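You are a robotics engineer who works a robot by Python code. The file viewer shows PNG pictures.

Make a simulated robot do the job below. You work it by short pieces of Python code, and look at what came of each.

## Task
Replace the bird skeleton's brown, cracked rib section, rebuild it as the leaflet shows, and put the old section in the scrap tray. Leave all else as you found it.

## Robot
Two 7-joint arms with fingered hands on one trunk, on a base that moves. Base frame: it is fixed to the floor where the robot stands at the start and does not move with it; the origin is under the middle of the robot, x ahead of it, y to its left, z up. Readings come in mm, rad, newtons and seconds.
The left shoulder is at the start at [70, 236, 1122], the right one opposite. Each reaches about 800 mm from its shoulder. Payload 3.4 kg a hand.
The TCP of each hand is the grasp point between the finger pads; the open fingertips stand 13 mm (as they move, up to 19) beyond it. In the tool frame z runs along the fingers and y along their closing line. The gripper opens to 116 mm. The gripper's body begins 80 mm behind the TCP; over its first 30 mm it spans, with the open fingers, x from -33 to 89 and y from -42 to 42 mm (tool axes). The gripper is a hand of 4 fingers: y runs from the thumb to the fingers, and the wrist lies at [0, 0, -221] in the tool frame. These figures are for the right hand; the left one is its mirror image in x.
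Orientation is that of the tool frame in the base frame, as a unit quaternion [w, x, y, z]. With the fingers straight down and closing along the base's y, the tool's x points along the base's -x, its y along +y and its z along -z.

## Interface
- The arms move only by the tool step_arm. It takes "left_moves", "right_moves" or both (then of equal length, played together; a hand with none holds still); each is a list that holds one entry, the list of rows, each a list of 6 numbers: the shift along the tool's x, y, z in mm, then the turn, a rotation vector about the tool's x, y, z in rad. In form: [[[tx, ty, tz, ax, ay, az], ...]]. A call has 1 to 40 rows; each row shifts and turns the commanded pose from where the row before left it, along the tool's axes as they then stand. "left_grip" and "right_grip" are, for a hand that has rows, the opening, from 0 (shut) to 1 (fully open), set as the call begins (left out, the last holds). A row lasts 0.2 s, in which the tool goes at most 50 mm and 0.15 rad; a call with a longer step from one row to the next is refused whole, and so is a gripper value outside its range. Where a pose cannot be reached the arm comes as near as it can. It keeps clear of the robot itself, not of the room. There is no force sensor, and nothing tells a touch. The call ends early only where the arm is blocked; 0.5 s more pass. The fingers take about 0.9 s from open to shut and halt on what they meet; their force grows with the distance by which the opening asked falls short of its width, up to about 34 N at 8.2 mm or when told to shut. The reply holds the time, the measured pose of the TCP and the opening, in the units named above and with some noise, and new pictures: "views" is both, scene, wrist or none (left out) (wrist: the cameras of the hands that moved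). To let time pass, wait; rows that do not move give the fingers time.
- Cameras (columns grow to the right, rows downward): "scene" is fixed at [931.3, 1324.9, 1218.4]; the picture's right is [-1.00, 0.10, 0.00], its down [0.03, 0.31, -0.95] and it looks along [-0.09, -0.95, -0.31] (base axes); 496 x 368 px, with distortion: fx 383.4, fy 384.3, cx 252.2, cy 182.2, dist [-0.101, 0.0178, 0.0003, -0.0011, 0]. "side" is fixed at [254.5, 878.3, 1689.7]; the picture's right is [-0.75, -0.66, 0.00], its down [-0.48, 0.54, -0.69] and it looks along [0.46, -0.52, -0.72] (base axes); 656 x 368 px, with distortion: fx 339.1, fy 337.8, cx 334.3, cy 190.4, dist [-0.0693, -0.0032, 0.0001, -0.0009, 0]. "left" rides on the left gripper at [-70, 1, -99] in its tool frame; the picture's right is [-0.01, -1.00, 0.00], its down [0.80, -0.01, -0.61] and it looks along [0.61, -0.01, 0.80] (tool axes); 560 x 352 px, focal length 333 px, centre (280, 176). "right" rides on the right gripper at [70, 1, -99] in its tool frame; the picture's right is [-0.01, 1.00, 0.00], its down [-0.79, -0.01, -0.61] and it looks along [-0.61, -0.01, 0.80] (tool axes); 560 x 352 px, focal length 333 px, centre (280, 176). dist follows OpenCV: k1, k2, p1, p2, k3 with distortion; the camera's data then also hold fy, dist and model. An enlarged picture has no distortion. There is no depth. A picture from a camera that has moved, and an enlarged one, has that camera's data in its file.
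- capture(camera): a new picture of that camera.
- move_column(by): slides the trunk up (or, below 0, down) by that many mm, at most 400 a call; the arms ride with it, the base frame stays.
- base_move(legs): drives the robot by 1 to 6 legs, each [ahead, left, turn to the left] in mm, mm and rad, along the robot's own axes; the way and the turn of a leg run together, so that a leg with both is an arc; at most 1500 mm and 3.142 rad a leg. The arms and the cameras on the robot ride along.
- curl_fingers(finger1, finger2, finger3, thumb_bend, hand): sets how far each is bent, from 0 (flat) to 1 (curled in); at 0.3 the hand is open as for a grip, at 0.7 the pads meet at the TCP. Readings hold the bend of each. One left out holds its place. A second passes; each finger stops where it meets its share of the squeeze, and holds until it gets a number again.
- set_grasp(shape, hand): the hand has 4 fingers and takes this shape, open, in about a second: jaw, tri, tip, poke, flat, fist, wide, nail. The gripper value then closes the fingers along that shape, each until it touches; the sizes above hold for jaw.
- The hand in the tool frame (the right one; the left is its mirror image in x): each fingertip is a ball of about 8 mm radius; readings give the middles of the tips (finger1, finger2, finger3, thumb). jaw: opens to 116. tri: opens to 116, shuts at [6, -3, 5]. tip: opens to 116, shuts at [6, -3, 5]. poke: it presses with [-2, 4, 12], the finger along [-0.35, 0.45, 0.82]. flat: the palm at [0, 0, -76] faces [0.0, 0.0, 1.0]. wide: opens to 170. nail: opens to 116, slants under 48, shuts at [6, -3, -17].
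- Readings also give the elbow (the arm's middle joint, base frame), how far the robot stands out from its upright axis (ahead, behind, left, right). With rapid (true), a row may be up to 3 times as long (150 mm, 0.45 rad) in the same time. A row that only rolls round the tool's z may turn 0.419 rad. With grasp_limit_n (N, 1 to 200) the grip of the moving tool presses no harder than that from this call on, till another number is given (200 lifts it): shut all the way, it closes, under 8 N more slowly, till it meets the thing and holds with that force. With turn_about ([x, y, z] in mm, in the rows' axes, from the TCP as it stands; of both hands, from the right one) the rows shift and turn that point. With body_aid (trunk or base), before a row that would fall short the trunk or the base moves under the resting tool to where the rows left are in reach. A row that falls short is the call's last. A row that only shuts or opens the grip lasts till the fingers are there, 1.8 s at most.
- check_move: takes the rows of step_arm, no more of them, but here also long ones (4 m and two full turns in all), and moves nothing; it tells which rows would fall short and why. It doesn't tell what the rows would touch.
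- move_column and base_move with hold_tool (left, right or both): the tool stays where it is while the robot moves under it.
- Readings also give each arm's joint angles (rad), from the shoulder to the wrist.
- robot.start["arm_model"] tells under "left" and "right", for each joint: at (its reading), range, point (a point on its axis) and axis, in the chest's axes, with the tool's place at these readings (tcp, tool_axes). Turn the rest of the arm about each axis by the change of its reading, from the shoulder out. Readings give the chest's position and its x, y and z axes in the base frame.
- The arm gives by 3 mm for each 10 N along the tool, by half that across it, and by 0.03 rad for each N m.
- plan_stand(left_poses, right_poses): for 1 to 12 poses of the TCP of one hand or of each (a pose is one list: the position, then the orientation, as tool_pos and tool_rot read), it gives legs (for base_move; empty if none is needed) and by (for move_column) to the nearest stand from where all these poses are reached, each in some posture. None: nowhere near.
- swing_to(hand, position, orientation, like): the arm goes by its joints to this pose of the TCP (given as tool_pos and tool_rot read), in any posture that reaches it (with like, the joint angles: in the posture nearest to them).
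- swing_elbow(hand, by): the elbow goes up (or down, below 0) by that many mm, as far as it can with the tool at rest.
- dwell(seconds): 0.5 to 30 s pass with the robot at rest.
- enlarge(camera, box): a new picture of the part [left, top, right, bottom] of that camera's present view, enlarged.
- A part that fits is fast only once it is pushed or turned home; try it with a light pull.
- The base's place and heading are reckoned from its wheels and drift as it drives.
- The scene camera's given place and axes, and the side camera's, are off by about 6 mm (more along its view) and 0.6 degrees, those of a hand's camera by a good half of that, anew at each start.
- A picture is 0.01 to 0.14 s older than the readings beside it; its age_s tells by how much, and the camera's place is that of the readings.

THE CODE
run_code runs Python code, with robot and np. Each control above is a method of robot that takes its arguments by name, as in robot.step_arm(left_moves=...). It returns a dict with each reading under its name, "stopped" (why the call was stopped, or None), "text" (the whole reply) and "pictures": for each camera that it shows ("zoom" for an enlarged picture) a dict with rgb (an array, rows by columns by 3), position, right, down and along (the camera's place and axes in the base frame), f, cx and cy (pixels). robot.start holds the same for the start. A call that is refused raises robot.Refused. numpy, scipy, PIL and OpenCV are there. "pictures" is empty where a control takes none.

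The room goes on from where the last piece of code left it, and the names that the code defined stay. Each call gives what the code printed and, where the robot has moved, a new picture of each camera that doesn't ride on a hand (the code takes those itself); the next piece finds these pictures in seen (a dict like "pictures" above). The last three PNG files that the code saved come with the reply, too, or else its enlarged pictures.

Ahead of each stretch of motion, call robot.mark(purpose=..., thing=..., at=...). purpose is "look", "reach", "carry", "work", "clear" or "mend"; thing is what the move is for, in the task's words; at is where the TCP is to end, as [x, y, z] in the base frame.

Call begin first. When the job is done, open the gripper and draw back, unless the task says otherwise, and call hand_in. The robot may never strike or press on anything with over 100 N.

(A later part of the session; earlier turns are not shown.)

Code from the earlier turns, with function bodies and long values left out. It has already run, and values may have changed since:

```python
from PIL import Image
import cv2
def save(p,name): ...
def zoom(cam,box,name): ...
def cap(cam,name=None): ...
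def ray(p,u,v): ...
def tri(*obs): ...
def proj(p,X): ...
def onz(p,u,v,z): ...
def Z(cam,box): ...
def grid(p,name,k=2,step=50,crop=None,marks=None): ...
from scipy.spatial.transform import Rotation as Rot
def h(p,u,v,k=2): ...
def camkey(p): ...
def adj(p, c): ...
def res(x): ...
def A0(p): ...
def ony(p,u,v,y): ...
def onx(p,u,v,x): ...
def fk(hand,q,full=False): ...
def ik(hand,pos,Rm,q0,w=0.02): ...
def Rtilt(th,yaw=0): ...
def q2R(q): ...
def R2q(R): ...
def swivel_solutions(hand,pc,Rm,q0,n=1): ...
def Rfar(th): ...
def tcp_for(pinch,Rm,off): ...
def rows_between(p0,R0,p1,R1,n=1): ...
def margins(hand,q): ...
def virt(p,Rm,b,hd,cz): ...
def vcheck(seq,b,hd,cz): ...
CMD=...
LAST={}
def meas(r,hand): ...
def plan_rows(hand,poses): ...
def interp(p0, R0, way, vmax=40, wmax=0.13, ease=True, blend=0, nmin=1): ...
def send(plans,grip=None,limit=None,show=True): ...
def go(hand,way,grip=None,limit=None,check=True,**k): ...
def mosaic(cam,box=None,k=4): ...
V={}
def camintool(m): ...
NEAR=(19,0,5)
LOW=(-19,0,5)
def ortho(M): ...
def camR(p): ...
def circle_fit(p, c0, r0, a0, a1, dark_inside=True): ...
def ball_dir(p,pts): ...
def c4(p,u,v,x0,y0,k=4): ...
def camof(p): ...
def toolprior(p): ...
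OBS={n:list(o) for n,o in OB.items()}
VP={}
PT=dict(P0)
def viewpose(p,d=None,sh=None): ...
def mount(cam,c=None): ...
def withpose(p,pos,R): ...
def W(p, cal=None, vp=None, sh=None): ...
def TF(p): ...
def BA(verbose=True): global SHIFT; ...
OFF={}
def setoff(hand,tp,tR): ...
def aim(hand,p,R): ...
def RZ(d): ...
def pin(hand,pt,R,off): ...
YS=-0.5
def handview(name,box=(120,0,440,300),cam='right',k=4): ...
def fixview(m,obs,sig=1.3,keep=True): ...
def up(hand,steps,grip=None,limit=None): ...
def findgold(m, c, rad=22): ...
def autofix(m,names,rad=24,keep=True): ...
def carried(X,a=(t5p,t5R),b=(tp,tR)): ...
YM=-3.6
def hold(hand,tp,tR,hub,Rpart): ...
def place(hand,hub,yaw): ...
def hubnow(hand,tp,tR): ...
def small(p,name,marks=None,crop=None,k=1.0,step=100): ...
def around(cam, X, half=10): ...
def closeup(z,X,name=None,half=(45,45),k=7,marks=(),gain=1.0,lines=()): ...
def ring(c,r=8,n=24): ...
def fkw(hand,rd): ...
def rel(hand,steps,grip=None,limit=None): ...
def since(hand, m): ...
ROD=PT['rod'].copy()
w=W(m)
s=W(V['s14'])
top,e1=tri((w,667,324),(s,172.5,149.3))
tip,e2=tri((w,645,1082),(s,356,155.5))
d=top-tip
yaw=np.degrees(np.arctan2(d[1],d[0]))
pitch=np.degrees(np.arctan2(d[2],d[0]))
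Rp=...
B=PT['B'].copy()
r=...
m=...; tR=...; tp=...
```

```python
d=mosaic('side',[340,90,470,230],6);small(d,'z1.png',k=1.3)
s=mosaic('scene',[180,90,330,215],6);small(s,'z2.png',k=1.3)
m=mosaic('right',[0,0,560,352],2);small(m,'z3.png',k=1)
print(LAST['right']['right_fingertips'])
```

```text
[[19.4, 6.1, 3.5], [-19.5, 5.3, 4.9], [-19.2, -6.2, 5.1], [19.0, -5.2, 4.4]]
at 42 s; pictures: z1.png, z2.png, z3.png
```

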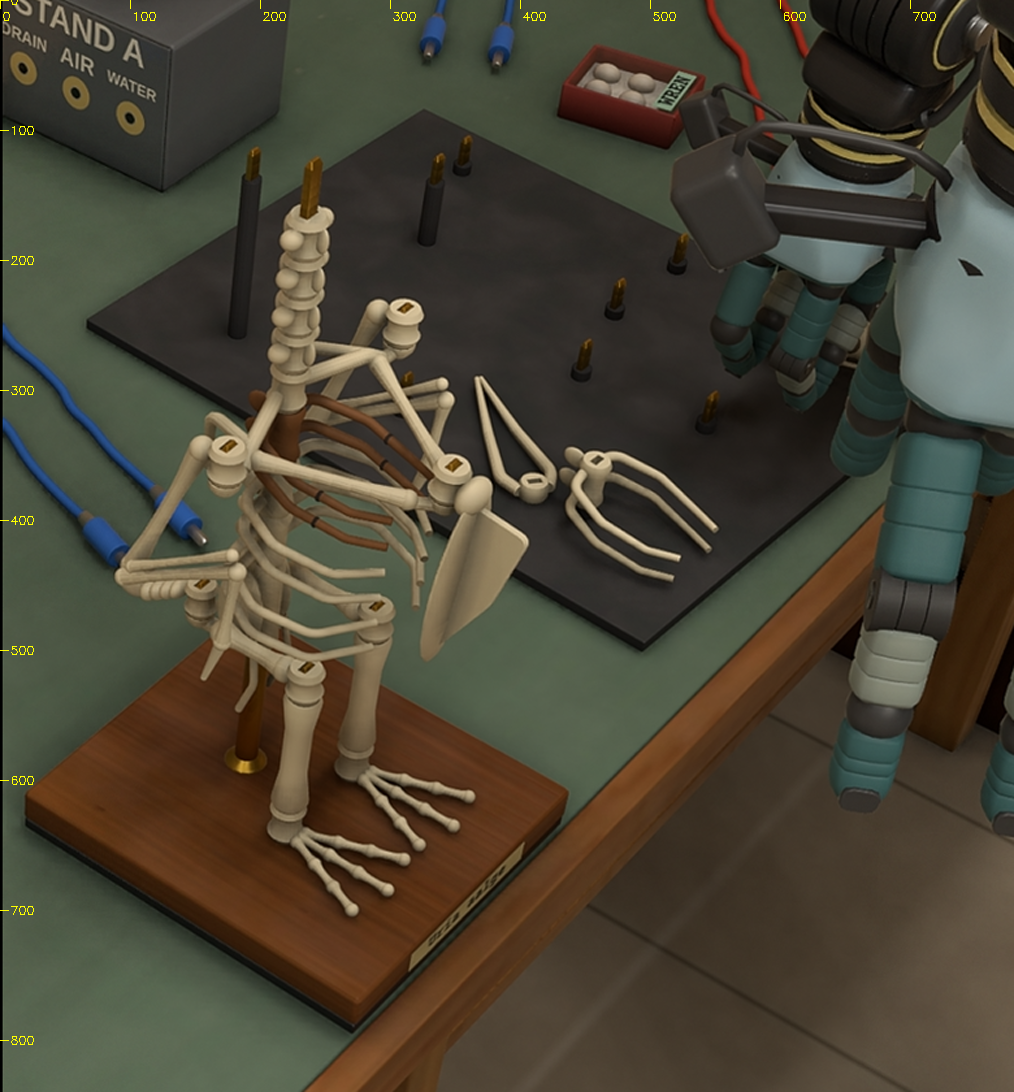

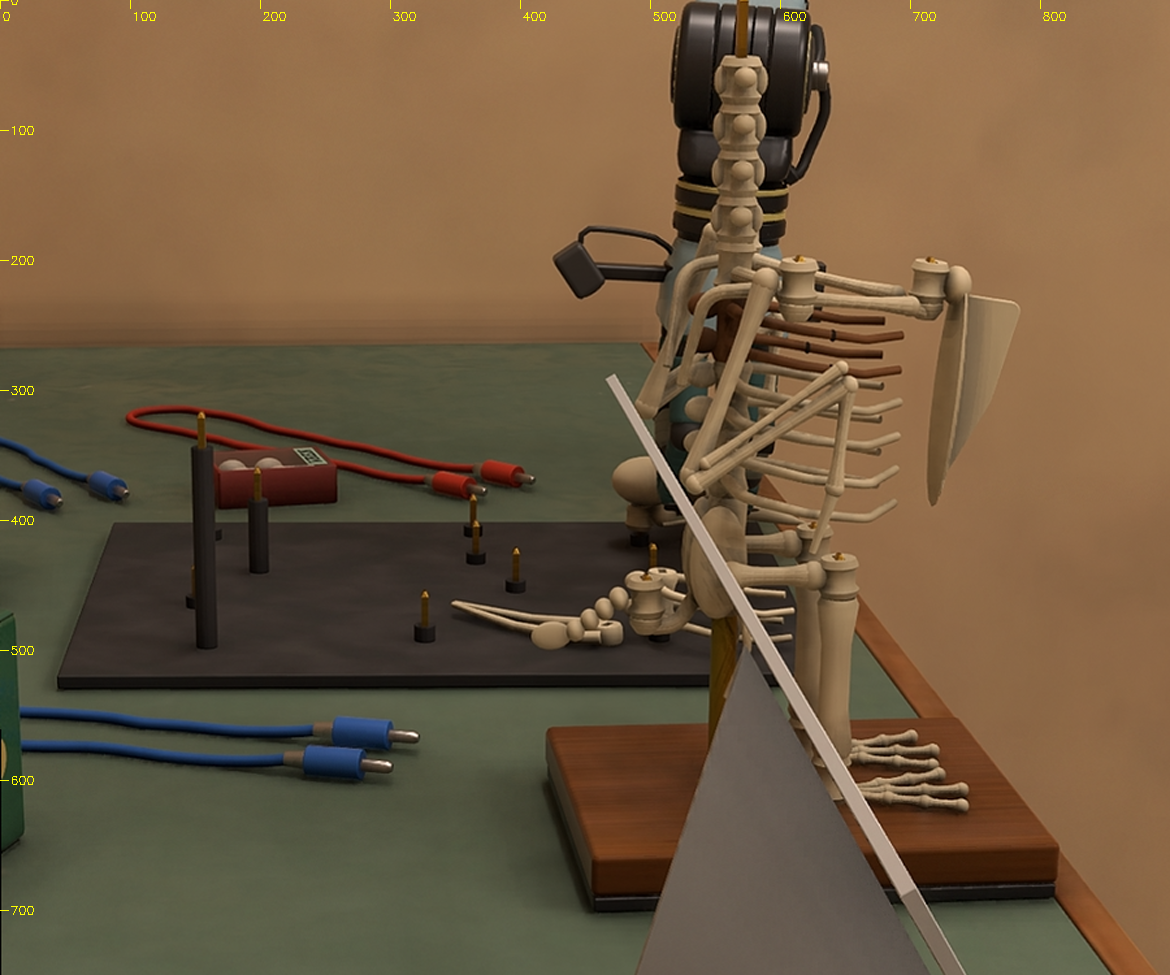

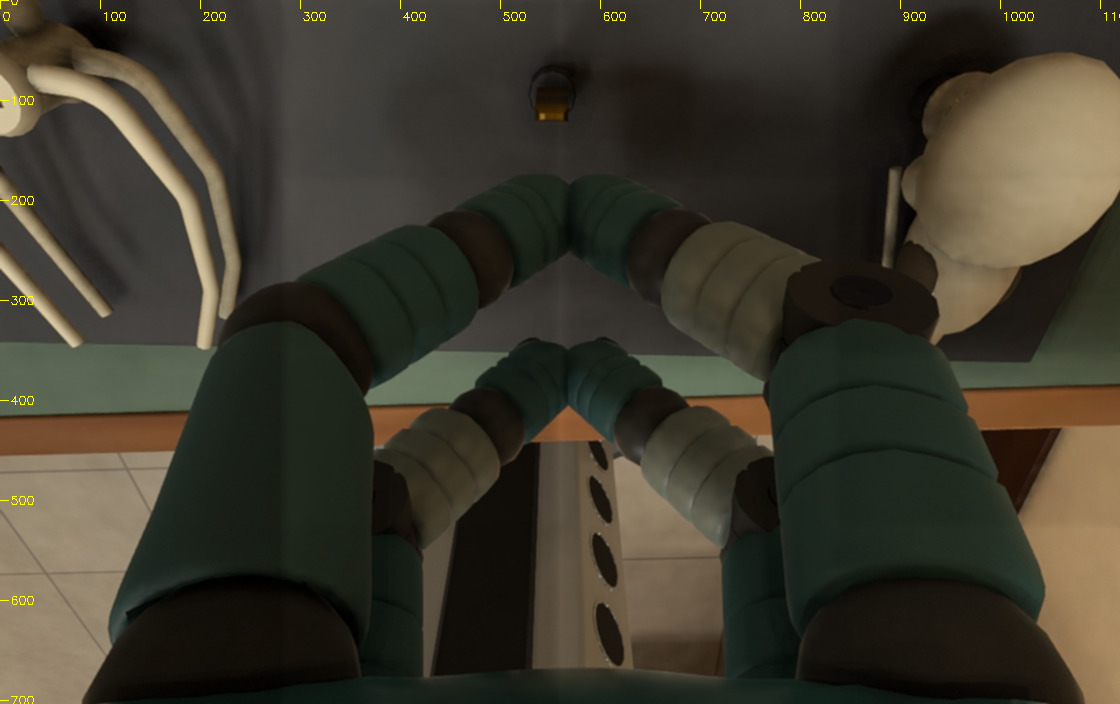

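```python
X=np.array([775,-150,793.])
sj=around('scene',X);dj=around('side',X)
closeup(sj,X,'z1.png',half=(90,35),k=7,gain=1.3)
closeup(dj,X,'z2.png',half=(70,70),k=7,gain=1.3)
closeup(V['s14'],[690,140,1145],'z3.png',half=(120,30),k=5)
```

```text
at 42 s; pictures: z1.png, z2.png, z3.png
```

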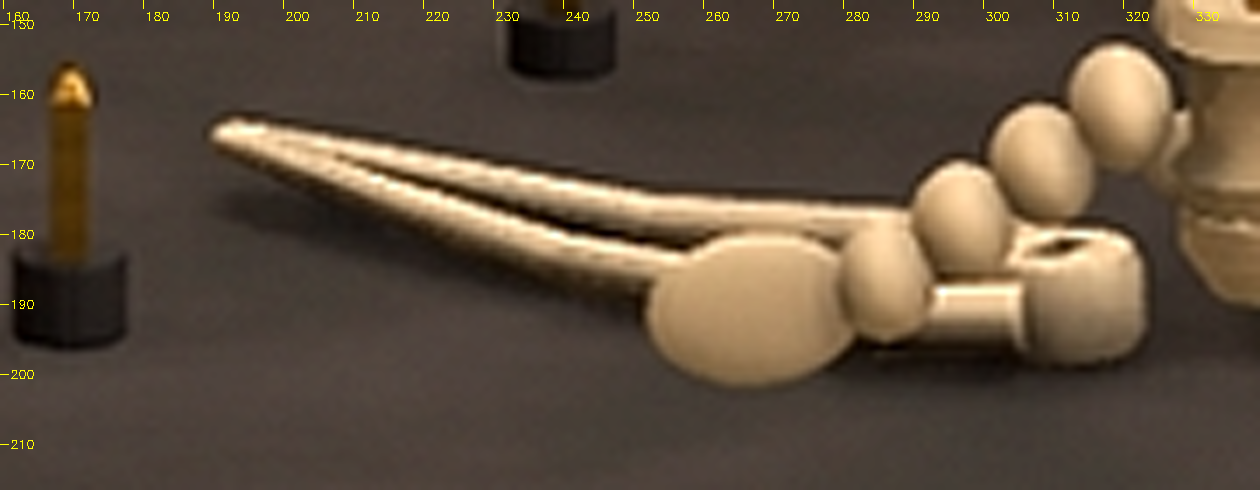

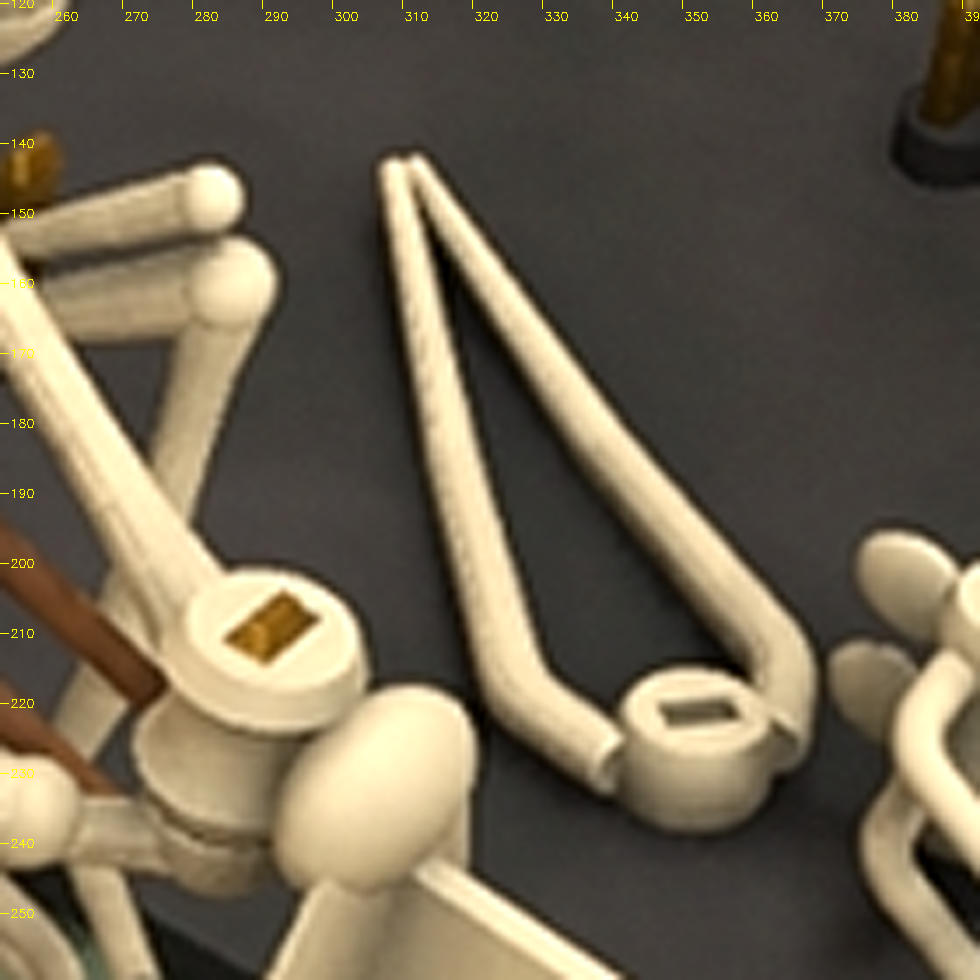

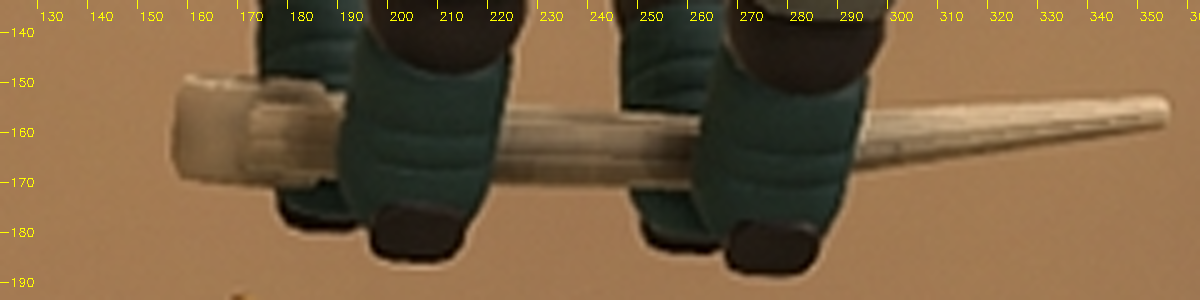

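```python
jh,e1=tri((W(sj),312.5,181.7),(W(dj),352,221.5));jt,e2=tri((W(sj),190.5,165),(W(dj),310,142.5));print('jaw hub top',jh,e1,'tip',jt,e2,np.linalg.norm(jh-jt))
w=W(V['v14'])
for uv in[(528,158),(790,158),(555,199),(763,199),(555,118),(763,118)]: print(uv,onz(w,*uv,1099.2).round(1))
X=np.array([727.3,140.5,1090.])
s=around('scene',X);d=around('side',X);V['s16']=s;V['d16']=d
mk=[ROD,[ROD[0],ROD[1]+15,1099.2],[ROD[0],ROD[1]+15,1081.2]]
Image.fromarray(np.hstack([closeup(z,X+[0,0,5],None,half=(40,80),k=6,marks=mk) for z in(s,d)])).save('z1.png')
small(V['v14'],'z2.png',crop=(480,0,860,300),k=3,step=20)
```

```text
jaw hub top [ 737.2 -126.3  799.9] [0.5 0.5] tip [ 811.7 -188.3  795.2] [0.2 0.2] 97.03782767560288
(528, 158) [ 727.7  155.1 1099.2]
(790, 158) [ 727.3  125.8 1099.2]
(555, 199) [ 723.2  152.3 1099.2]
(763, 199) [ 722.9  128.7 1099.2]
(555, 118) [ 731.8  151.9 1099.2]
(763, 118) [ 731.5  129.  1099.2]
at 42 s; pictures: z1.png, z2.png
```

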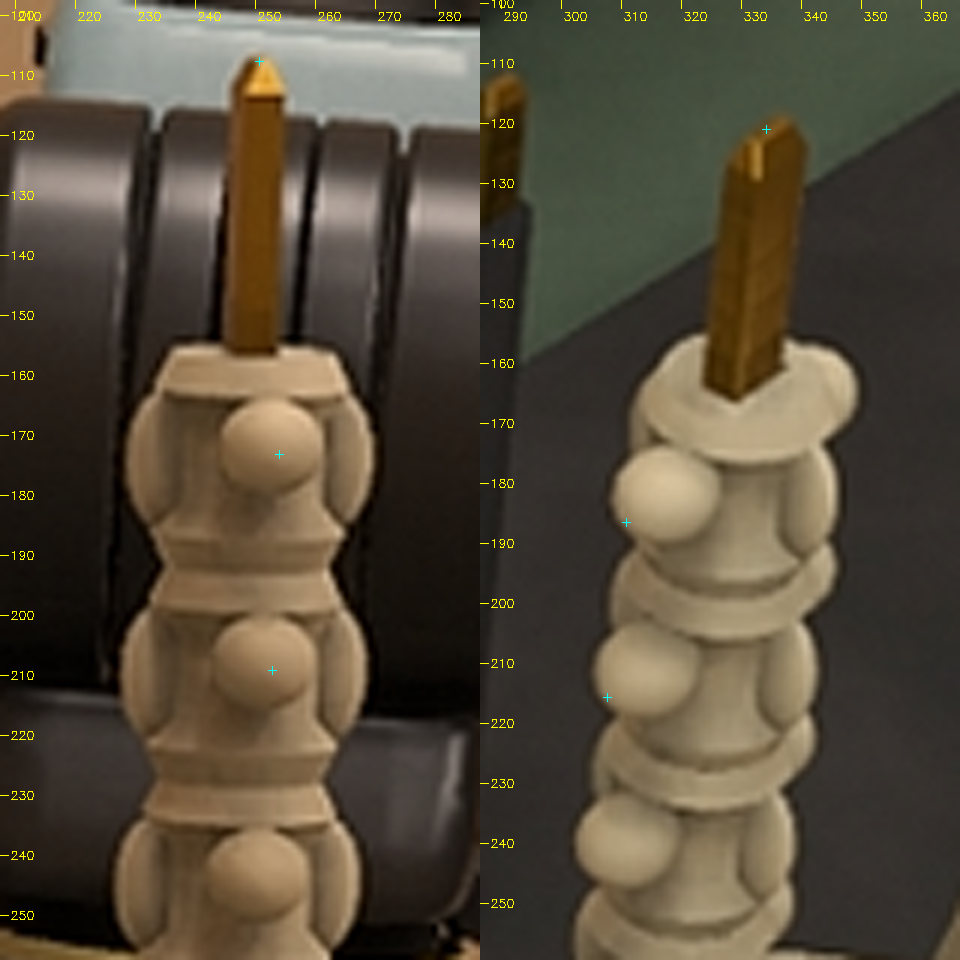

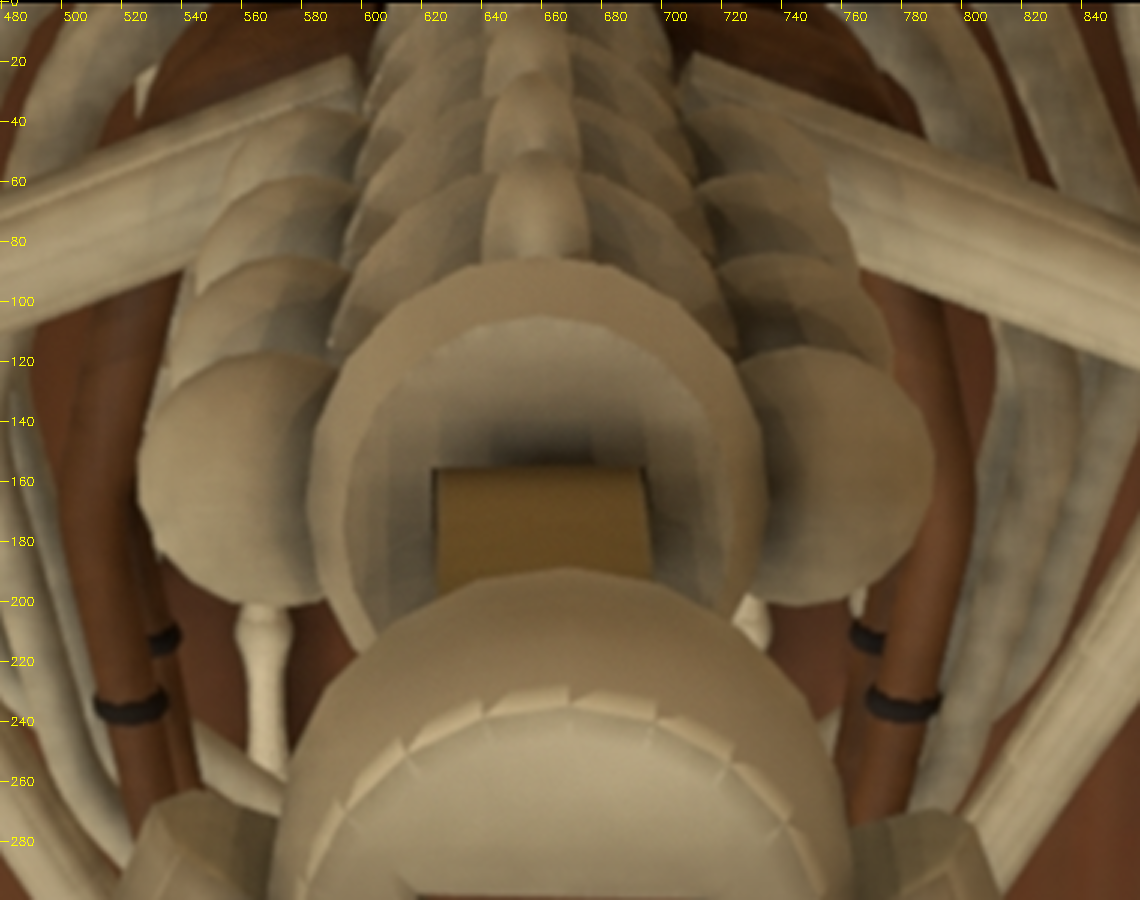

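```python
VY=58.
def Rv(yaw): return RZ(VY+yaw)@Rfar(35)
ZV={4:1098.0,3:1080.0,2:1062.0,1:1044.0}
OFF['right']=(np.array([-2.5,-2.2,0.6]),Rot.from_rotvec(np.radians([-0.25,0.2,0])).as_matrix())
robot.mark(purpose='reach',thing='top neck bone',at=[734,151,1113])
p,R=CMD['right']
way=[(p+[0,10,50],R),pin('right',(725,30,1150),RZ(42)@Rfar(27),LOW),pin('right',(ROD[0],ROD[1],1160),Rv(YS),LOW),pin('right',(ROD[0],ROD[1],1120),Rv(YS),LOW)]
r=go('right',way,grip=0.36,blend=20)
if r:
    m=handview('v17',(100,0,460,352));tp,tR=autofix(m,['wingL','wingR','stpin','tailpin'],rad=20,keep=False);print(tp+tR@LOW)
    small(m,'z1.png',marks=[o[1:] for o in m['obs']]+[proj(W(m),ROD)],k=0.8)
```

```text
right t 47.1 n 17 stop None pos [ 733.9  152.7 1135.8] dpos [-2.8 -0.7  1.4] drot(deg) [-0.2   0.18  0.04] gap 42.0 q [ 1.89  0.44 -1.58  1.56 -1.65  1.2  -0.91] chest z 1188.5
[('wingL', 494.0, 481.1), ('wingR', 854.7, 1065.4), ('tailpin', 837.1, 632.9)]
view v17 dev [0.52 1.71 3.8 ] [-0.04  0.03  0.06] res px [-10.3  -2.    4.4  -0.4   0.3   3.4] 
   true-cmd [-2.56  0.56  4.65] [-0.21  0.2   0.12]
[ 727.307  143.281 1124.04 ]
at 47 s; pictures: scene, side, z1.png
```

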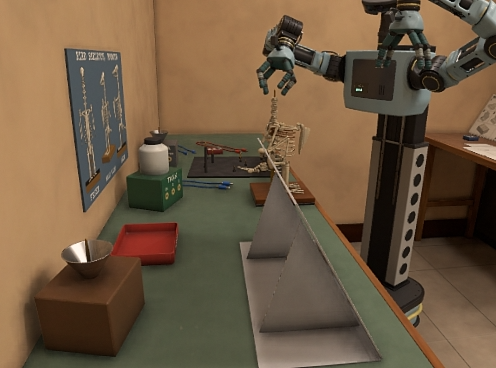

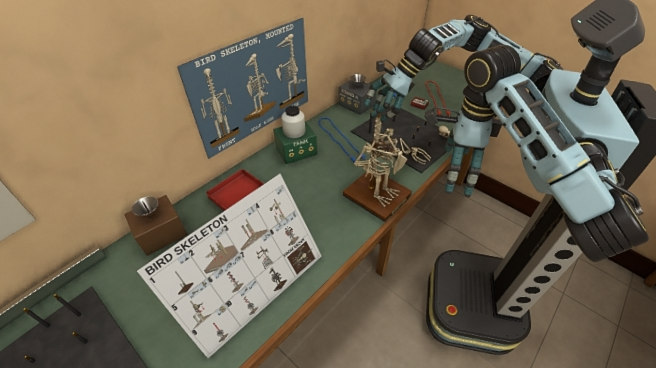

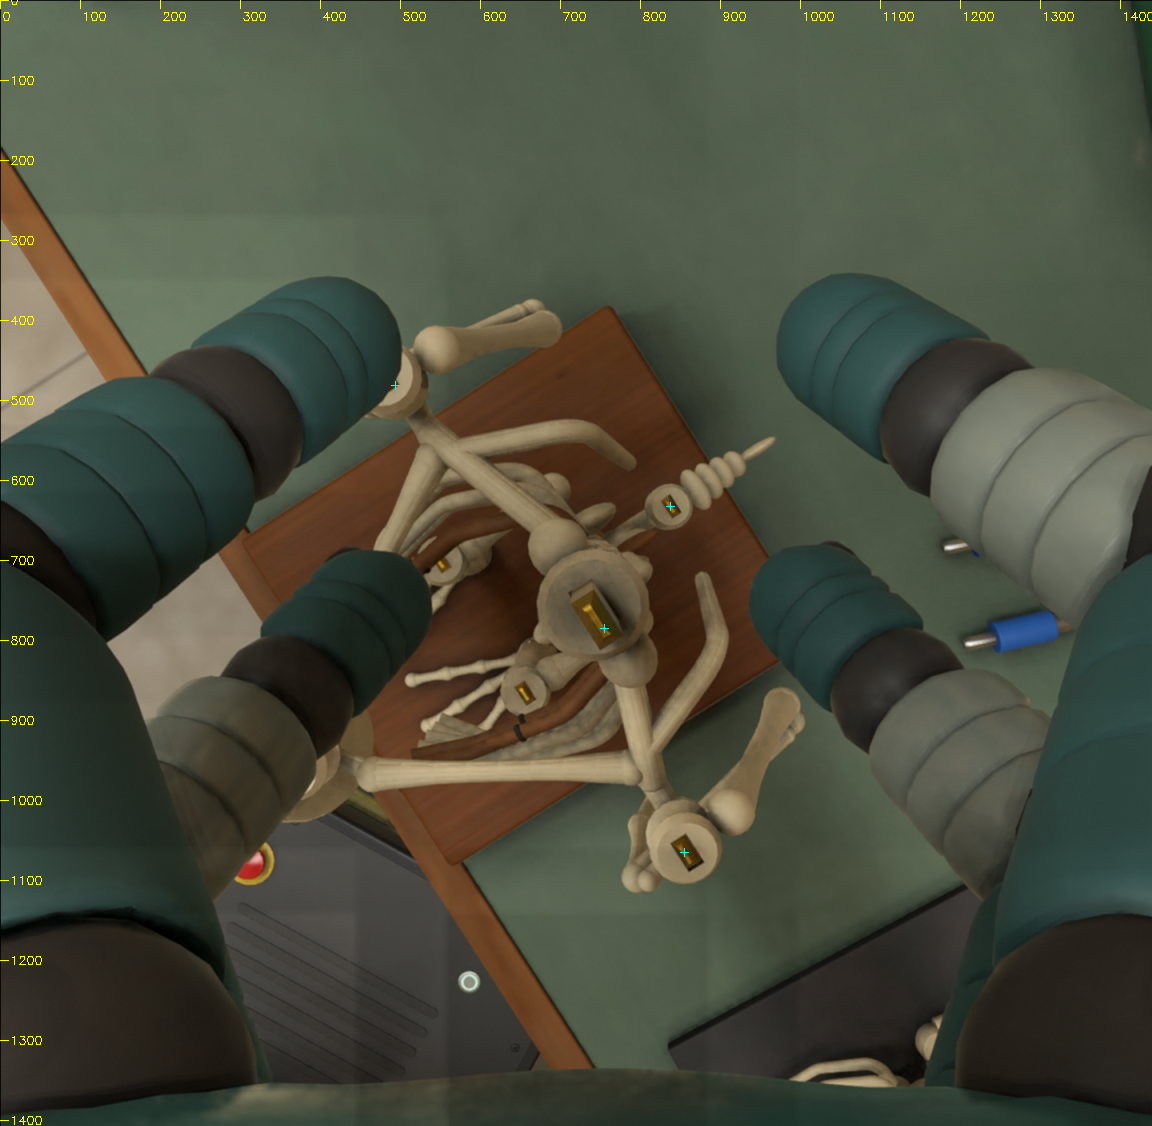

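```python
def montage(m,names,name='z1.png',half=40,k=4,gain=1.3):
    w=W(m);ims=[];H,Wd=m['rgb'].shape[:2];mm=dict(m);mm['rgb']=(m['rgb'].astype(np.float32)*gain).clip(0,255).astype(np.uint8)
    for n in names:
        X=PT[n] if isinstance(n,str) else n;c=proj(w,X)
        x0=int(np.clip(c[0]-half,0,Wd-2*half));y0=int(np.clip(c[1]-half,0,H-2*half))
        im=small(mm,None,marks=[c],crop=(x0,y0,x0+2*half,y0+2*half),k=k,step=20);cv2.putText(im,str(n) if isinstance(n,str) else '',(5,2*half*k-8),0,0.5,(255,255,255),1);ims.append(im);print(n,c.round(1),end='; ')
    while len(ims)%4 and len(ims)>4: ims.append(np.zeros_like(ims[0]))
    Image.fromarray(np.vstack([np.hstack(ims[i:i+4]) for i in range(0,len(ims),4)])).save(name);print()
VP.pop('v17');m=V['v17']
montage(m,['rod','wingR','tailpin','hipR','hipL'])
```

```text
rod [751.2 772.2]; wingR [ 859.  1062.4]; tailpin [836.8 630.5]; hipR [656.7 863.2]; hipL [549.  697.6];
at 47 s; pictures: z1.png
```

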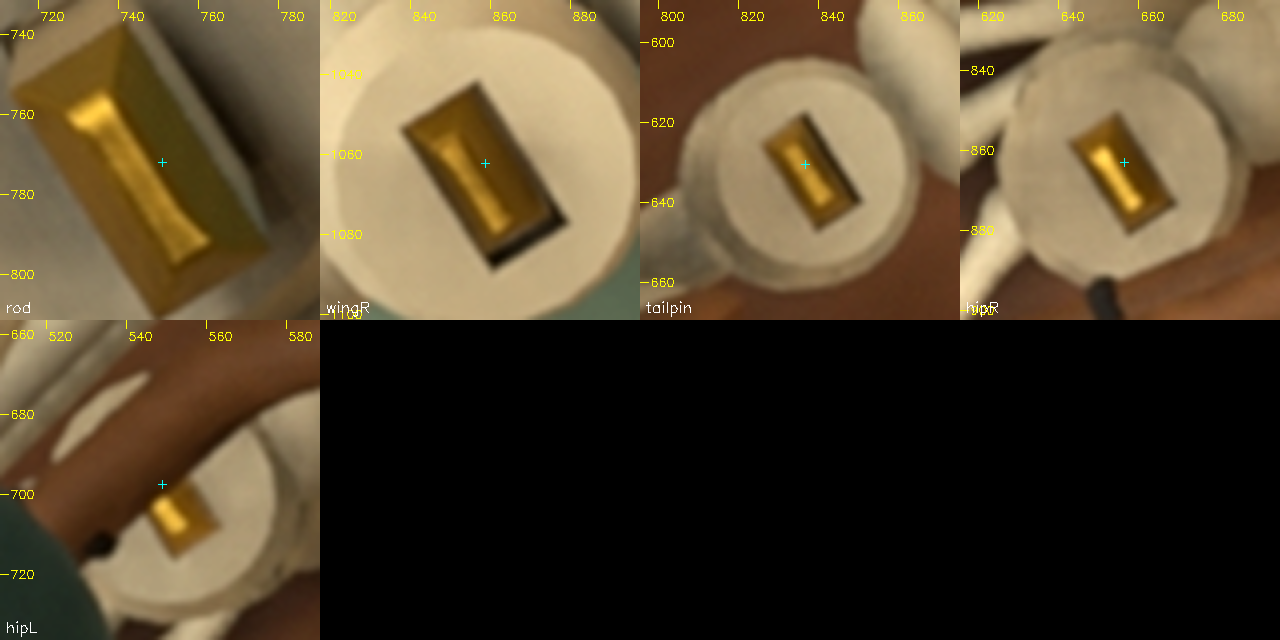

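```python
m=V['v17']
for o in[('rod',744.9,776.1),('wingR',855.6,1067.1),('tailpin',837.1,633.6),('hipR',654.4,867.1)]: OBS[o[0]].append((m,o[1],o[2]))
OBS['rod'].append((V['s16'],250.3,107.6));OBS['rod'].append((V['d16'],333.8,121.5))
BA();ROD=PT['rod'].copy();print(ROD)
tp,tR=viewpose(m);setoff('right',tp,tR);print(tp+tR@LOW,OFF['right'][0])
def slow(hand,tgt,steps,grip=None,limit=None,lat=None):
    # straight on to the pose tgt, in rows of the given shares; lat: shares for the sideways part
    p,R=CMD[hand];f=np.cumsum(steps)/np.sum(steps);g=f if lat is None else np.cumsum(lat)/np.sum(lat);rv=Rot.from_matrix(R.T@tgt[1]).as_rotvec();d=tgt[0]-p
    return send({hand:[(p+d*[b,b,a],R@Rot.from_rotvec(rv*b).as_matrix()) for a,b in zip(f,g)]},None if grip is None else {hand:grip},limit)
r=slow('right',pin('right',(ROD[0],ROD[1],ZV[4]),Rv(YS),LOW),[5,8,6,3],lat=[2,2,1,0])
m=handview('v18',(100,60,460,300));tp,tR=autofix(m,['wingR','tailpin','hipR','rod'],rad=16,keep=False);print(tp+tR@LOW)
small(m,'z1.png',marks=[o[1:] for o in m['obs']],k=0.8)
X=np.array([ROD[0],ROD[1],1098]);s=around('scene',X);closeup(s,X,'z2.png',half=(80,70),k=5,marks=[tp+tR@[-19,y,5] for y in(-29,29)])
```

```text
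cost 63.0 n 377 shift [ 0.835  1.948 -0.013]
scene [-13.99   5.52   2.61] [ 0.34  1.58 -0.34]
side [-8.85 -4.47  4.6 ] [-0.26  0.35  0.15]
right [-2.39  1.83 -5.69] [-0.03  0.09  0.09]
left [ 0. -0.  0.] [ 0.  0. -0.]
v0 [ 0.01  0.02 -0.13] [ 0.01  0.   -0.01]
v1 [ 0.35 -0.14  0.3 ] [-0.    0.03 -0.01]
v10 [0.26 0.21 0.09] [ 0.   -0.   -0.01]
v11 [0.07 0.09 0.36] [-0.01 -0.03  0.02]
v12 [0.09 0.35 0.32] [ 0.01 -0.    0.  ]
v13 [0.11 0.3  0.11] [ 0.01 -0.01 -0.01]
v14 [-0.51 -0.13  0.17] [-0.01  0.02  0.01]
v17 [ 0.64  0.03 -0.17] [ 0.05 -0.    0.02]
v2 [-0.36  0.37  0.2 ] [ 0.04 -0.01 -0.  ]
v3 [-0.54 -0.76 -0.77] [-0.08  0.02 -0.  ]
v4 [-0.36 -0.37 -0.36] [-0.01  0.03  0.  ]
v5 [-0.83  0.54 -0.19] [ 0.02  0.04 -0.03]
v6 [ 0.01 -0.46  0.  ] [-0.02 -0.    0.  ]
v7 [ 0.53  0.27 -0.05] [ 0.01 -0.02 -0.  ]
v8 [ 0.31 -0.6  -0.07] [-0.02 -0.01 -0.  ]
v9 [-0.06  0.08  0.06] [0. 0. 0.]
big: []
[ 727.287  140.515 1130.369]
[ 727.424  141.628 1120.049] [-2.445 -1.126  0.676]
right t 48.3 n 4 stop None pos [ 736.   150.2 1113.2] dpos [-0.6 -2.1  0.9] drot(deg) [-0.07  0.15  0.12] gap 42.0 q [ 1.86  0.46 -1.6   1.6  -1.69  1.17 -0.88] chest z 1188.5
[('wingR', 855.0, 864.5), ('tailpin', 835.8, 387.3), ('hipR', 640.4, 636.6), ('rod', 724.3, 551.8)]
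view v18 dev [-0.02 -0.04  0.02] [-0.07  0.03  0.04] res px [ 1.1  0.3 -1.6  0.9  0.9 -0.1 -0.4 -0.4] 
   true-cmd [-1.05 -1.9   0.54] [-0.06  0.16  0.16]
[ 728.705  139.746 1097.85 ]
at 48 s; pictures: scene, side, z1.png, z2.png
```

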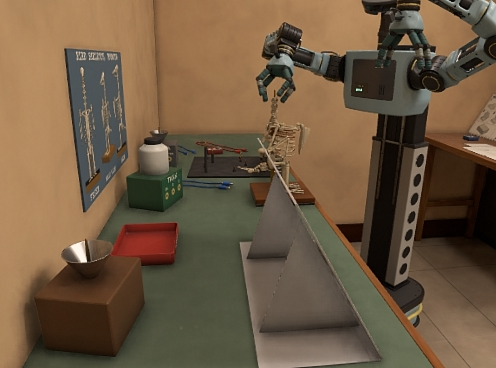

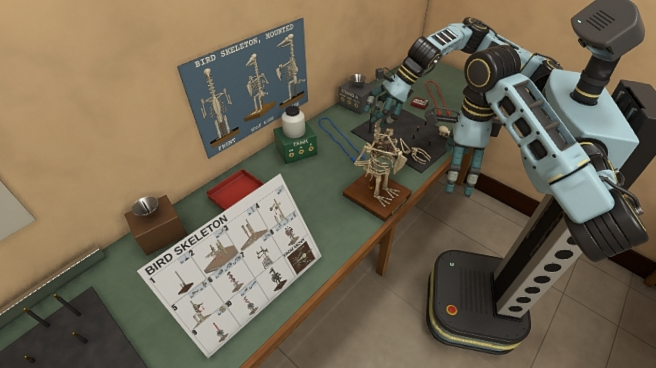

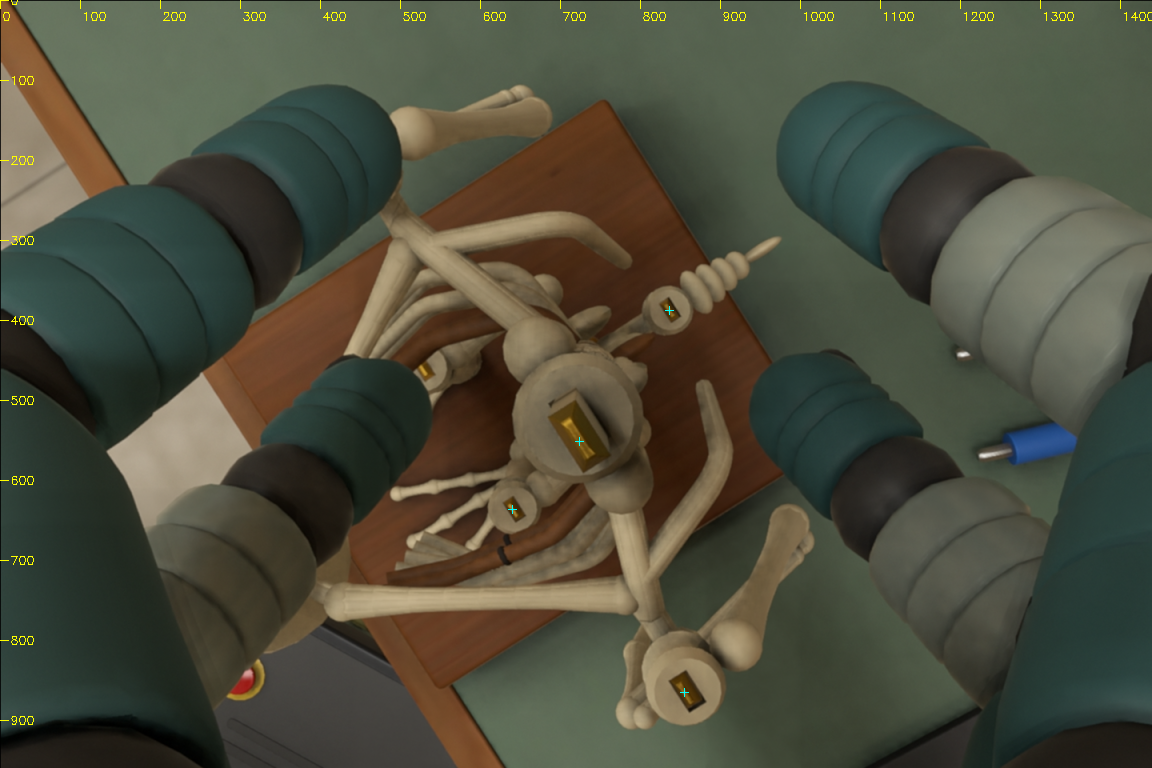

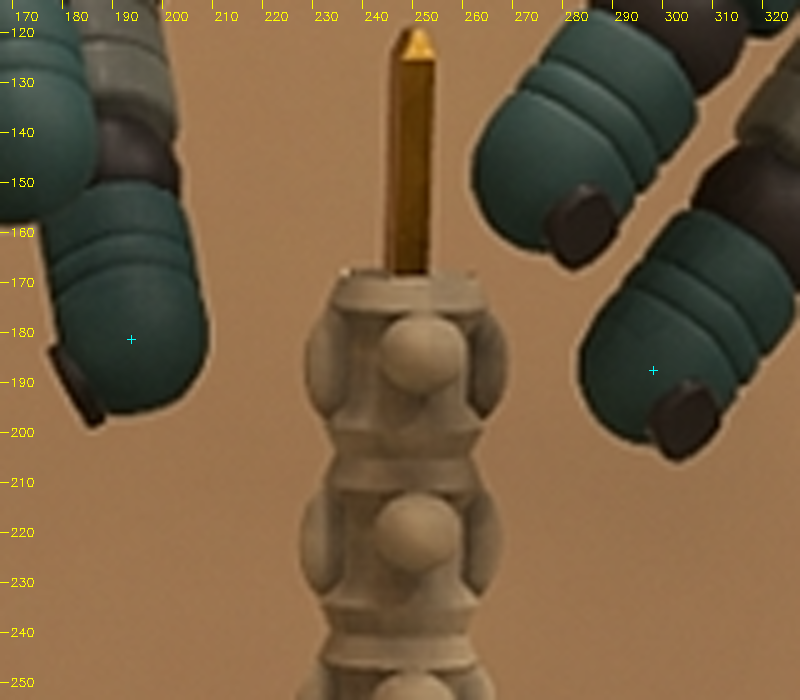

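```python
p,R=CMD['right'];t=(p+[-1.6,0.9,-0.2],R)
r=send({'right':[t]*8},{'right':0},limit=5)
print(r['right_fingertips'],r['right_bend'])
m=handview('v19',(100,60,460,300));tp,tR=autofix(m,['wingR','tailpin','rod'],rad=16,keep=False);print(tp+tR@LOW)
small(m,'z1.png',marks=[o[1:] for o in m['obs']],k=1.6,crop=(400,100,1100,750))
s=around('scene',X);closeup(s,X,'z2.png',half=(80,70),k=5)
```

```text
right t 50.5 n 8 stop None pos [ 733.7  152.4 1112.1] dpos [-1.3 -0.8 -0. ] drot(deg) [-0.07  0.15  0.12] gap 3.5 q [ 1.86  0.46 -1.6   1.6  -1.69  1.17 -0.88] chest z 1188.5
[[18.9, 7.0, 3.9], [-19.2, 13.6, 4.2], [-18.9, -13.9, 4.8], [18.6, -4.6, 3.7]] [0.71, 0.66, 0.67, 0.71]
[('wingR', 869.4, 861.4), ('tailpin', 844.1, 384.2), ('rod', 752.0, 547.0)]
view v19 dev [ 0.16 -0.22  0.26] [-0.11  0.07  0.03] res px [ 1.4  0.6 -0.9  1.3 -0.3 -0.7] 
   true-cmd [-1.63 -1.95  0.38] [-0.11  0.19  0.19]
[ 726.515  140.58  1097.503]
at 51 s; pictures: scene, side, z1.png, z2.png
```

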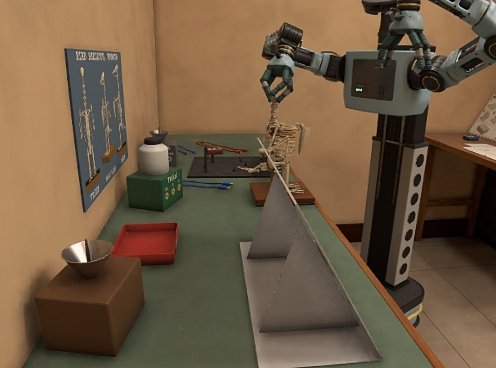

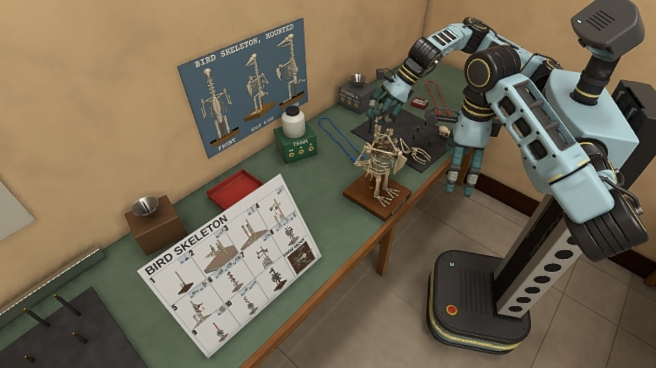

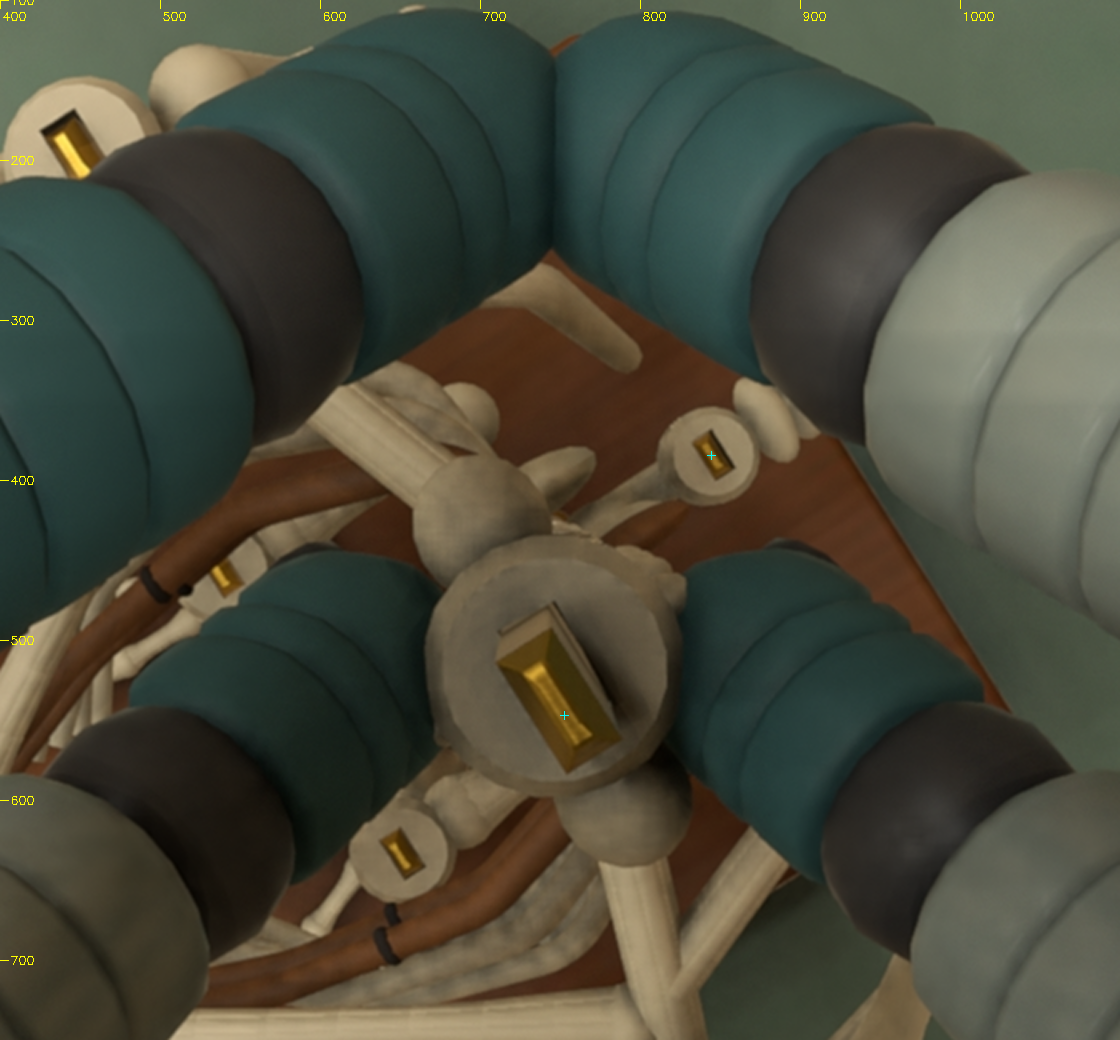

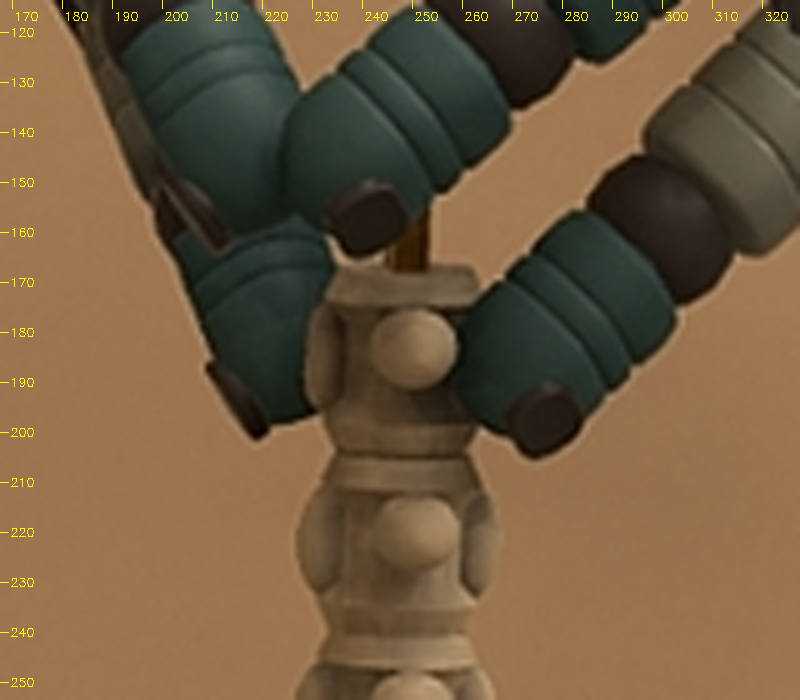

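```python
robot.mark(purpose='work',thing='top neck bone (slide it off the rod)',at=[734,152,1163])
r=up('right',[2,4,7,9,8,5])
print(r['right_fingertips'],r['right_bend'])
m=handview('v20',(100,60,460,300));tp,tR=autofix(m,['wingR','tailpin','hipR'],rad=14,keep=False);print(tp+tR@LOW)
Image.fromarray(np.hstack([small(V[k],None,k=1.8,crop=(580,350,900,690),step=50) for k in('v19','v20')])).save('z1.png')
X=tp+tR@LOW;s=around('scene',X);closeup(s,X,'z2.png',half=(80,70),k=5,marks=[X])
```

```text
right t 52.5 n 6 stop None pos [ 732.   151.  1147.3] dpos [-3.  -2.2  0.2] drot(deg) [-0.07  0.15  0.12] gap 2.0 q [ 1.9   0.44 -1.56  1.55 -1.63  1.23 -0.92] chest z 1188.5
[[18.9, 7.0, 3.9], [-19.2, 13.6, 4.2], [-19.1, -12.2, 5.6], [18.6, -4.6, 3.7]] [0.71, 0.66, 0.67, 0.7]
[('wingR', 851.4, 794.5), ('tailpin', 834.7, 386.1), ('hipR', 657.7, 611.0)]
view v20 dev [ 0.56 -0.1  -0.23] [-0.01  0.01  0.03] res px [ 0.5 -0.6 -1.1  0.1  0.8  0.6] 
   true-cmd [-2.31 -2.56 -0.26] [-0.    0.14  0.17]
[ 725.843  140.    1131.835]
at 52 s; pictures: scene, side, z1.png, z2.png
```

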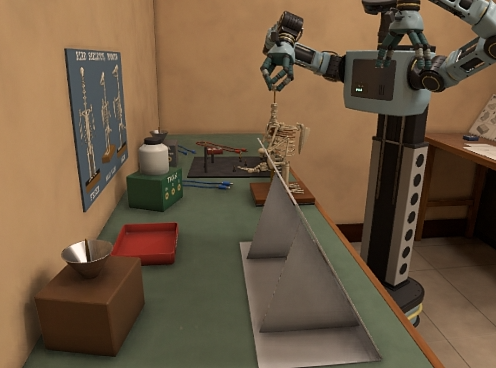

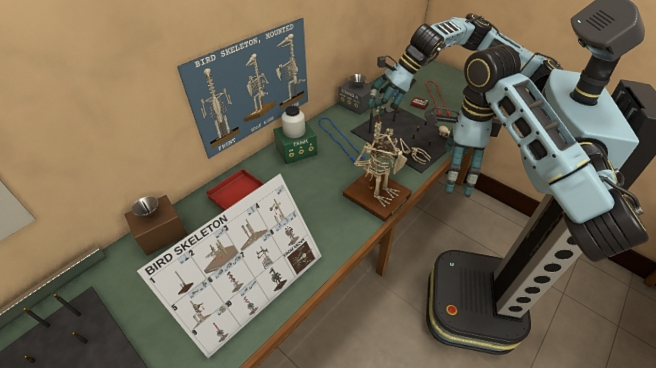

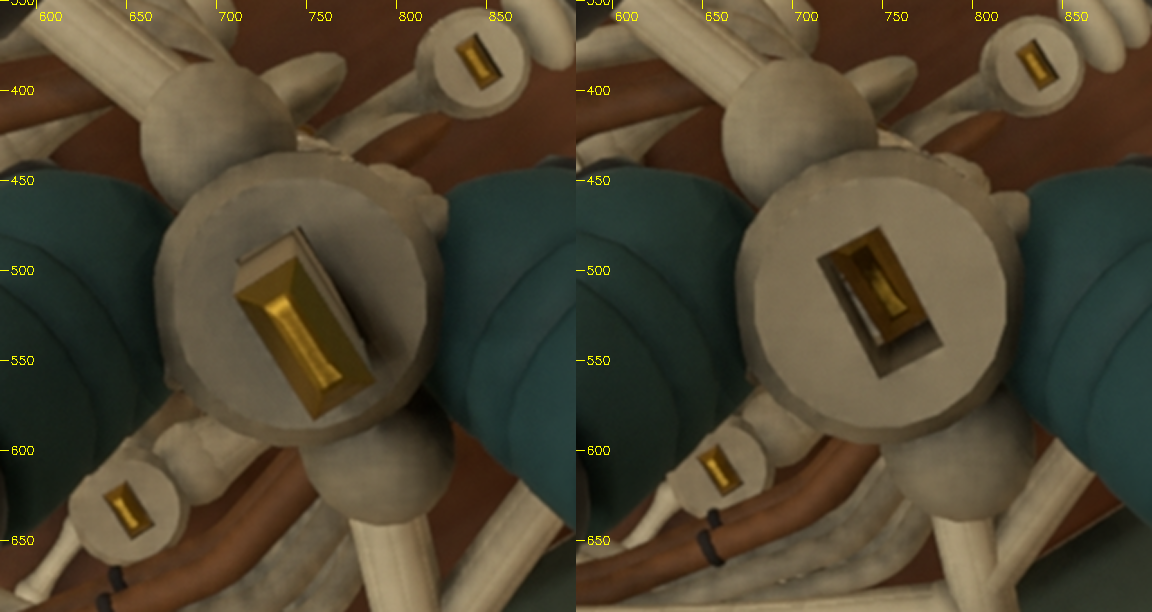

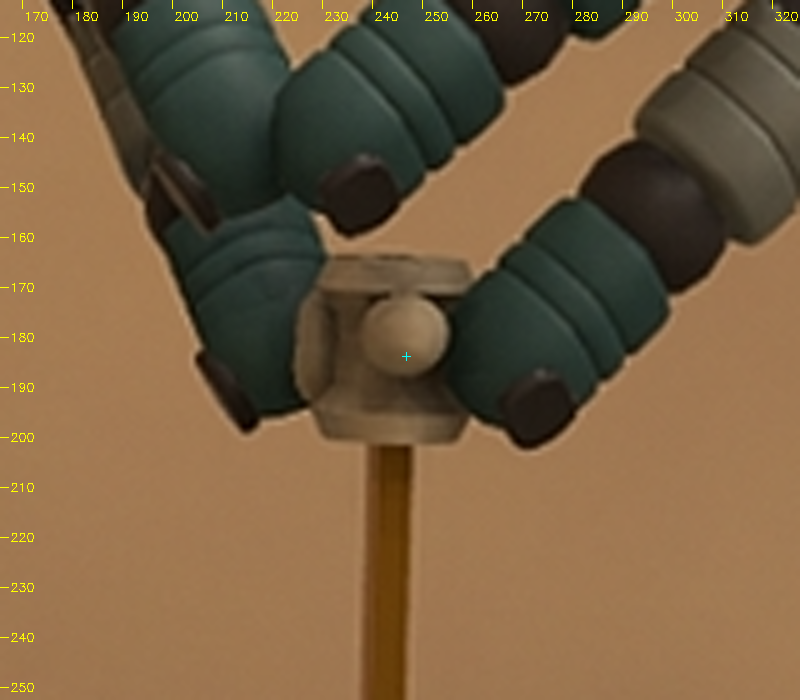

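```python
r=up('right',[4,3.5])
m=handview('v21',(200,130,360,250));tp,tR=viewpose(m);print(tp+tR@LOW,r['right_fingertips'])
X=tp+tR@LOW;s1_=around('scene',X)
r=robot.dwell(seconds=3);LAST['right']=r
m=handview('v22',(200,130,360,250));print(r['t'],r['right_fingertips'])
s2_=around('scene',X)
Image.fromarray(np.hstack([small(V[k],None,k=1.8,crop=(180,70,500,410),step=50) for k in('v21','v22')])).save('z1.png')
Image.fromarray(np.hstack([closeup(z,X,None,half=(45,45),k=6,marks=[X]) for z in(s1_,s2_)])).save('z2.png')
```

```text
right t 53.3 n 2 stop None pos [ 730.9  150.9 1155.3] dpos [-4.1 -2.3  0.7] drot(deg) [-0.07  0.15  0.12] gap 2.0 q [ 1.91  0.43 -1.55  1.54 -1.62  1.24 -0.92] chest z 1188.5
[ 724.741  140.439 1140.375] [[18.9, 7.0, 3.9], [-19.2, 13.6, 4.2], [-19.1, -12.2, 5.6], [18.6, -4.6, 3.7]]
56.3 [[18.9, 7.0, 3.9], [-19.2, 13.6, 4.2], [-19.1, -12.2, 5.6], [18.6, -4.6, 3.7]]
at 56 s; pictures: scene, side, z1.png, z2.png
```

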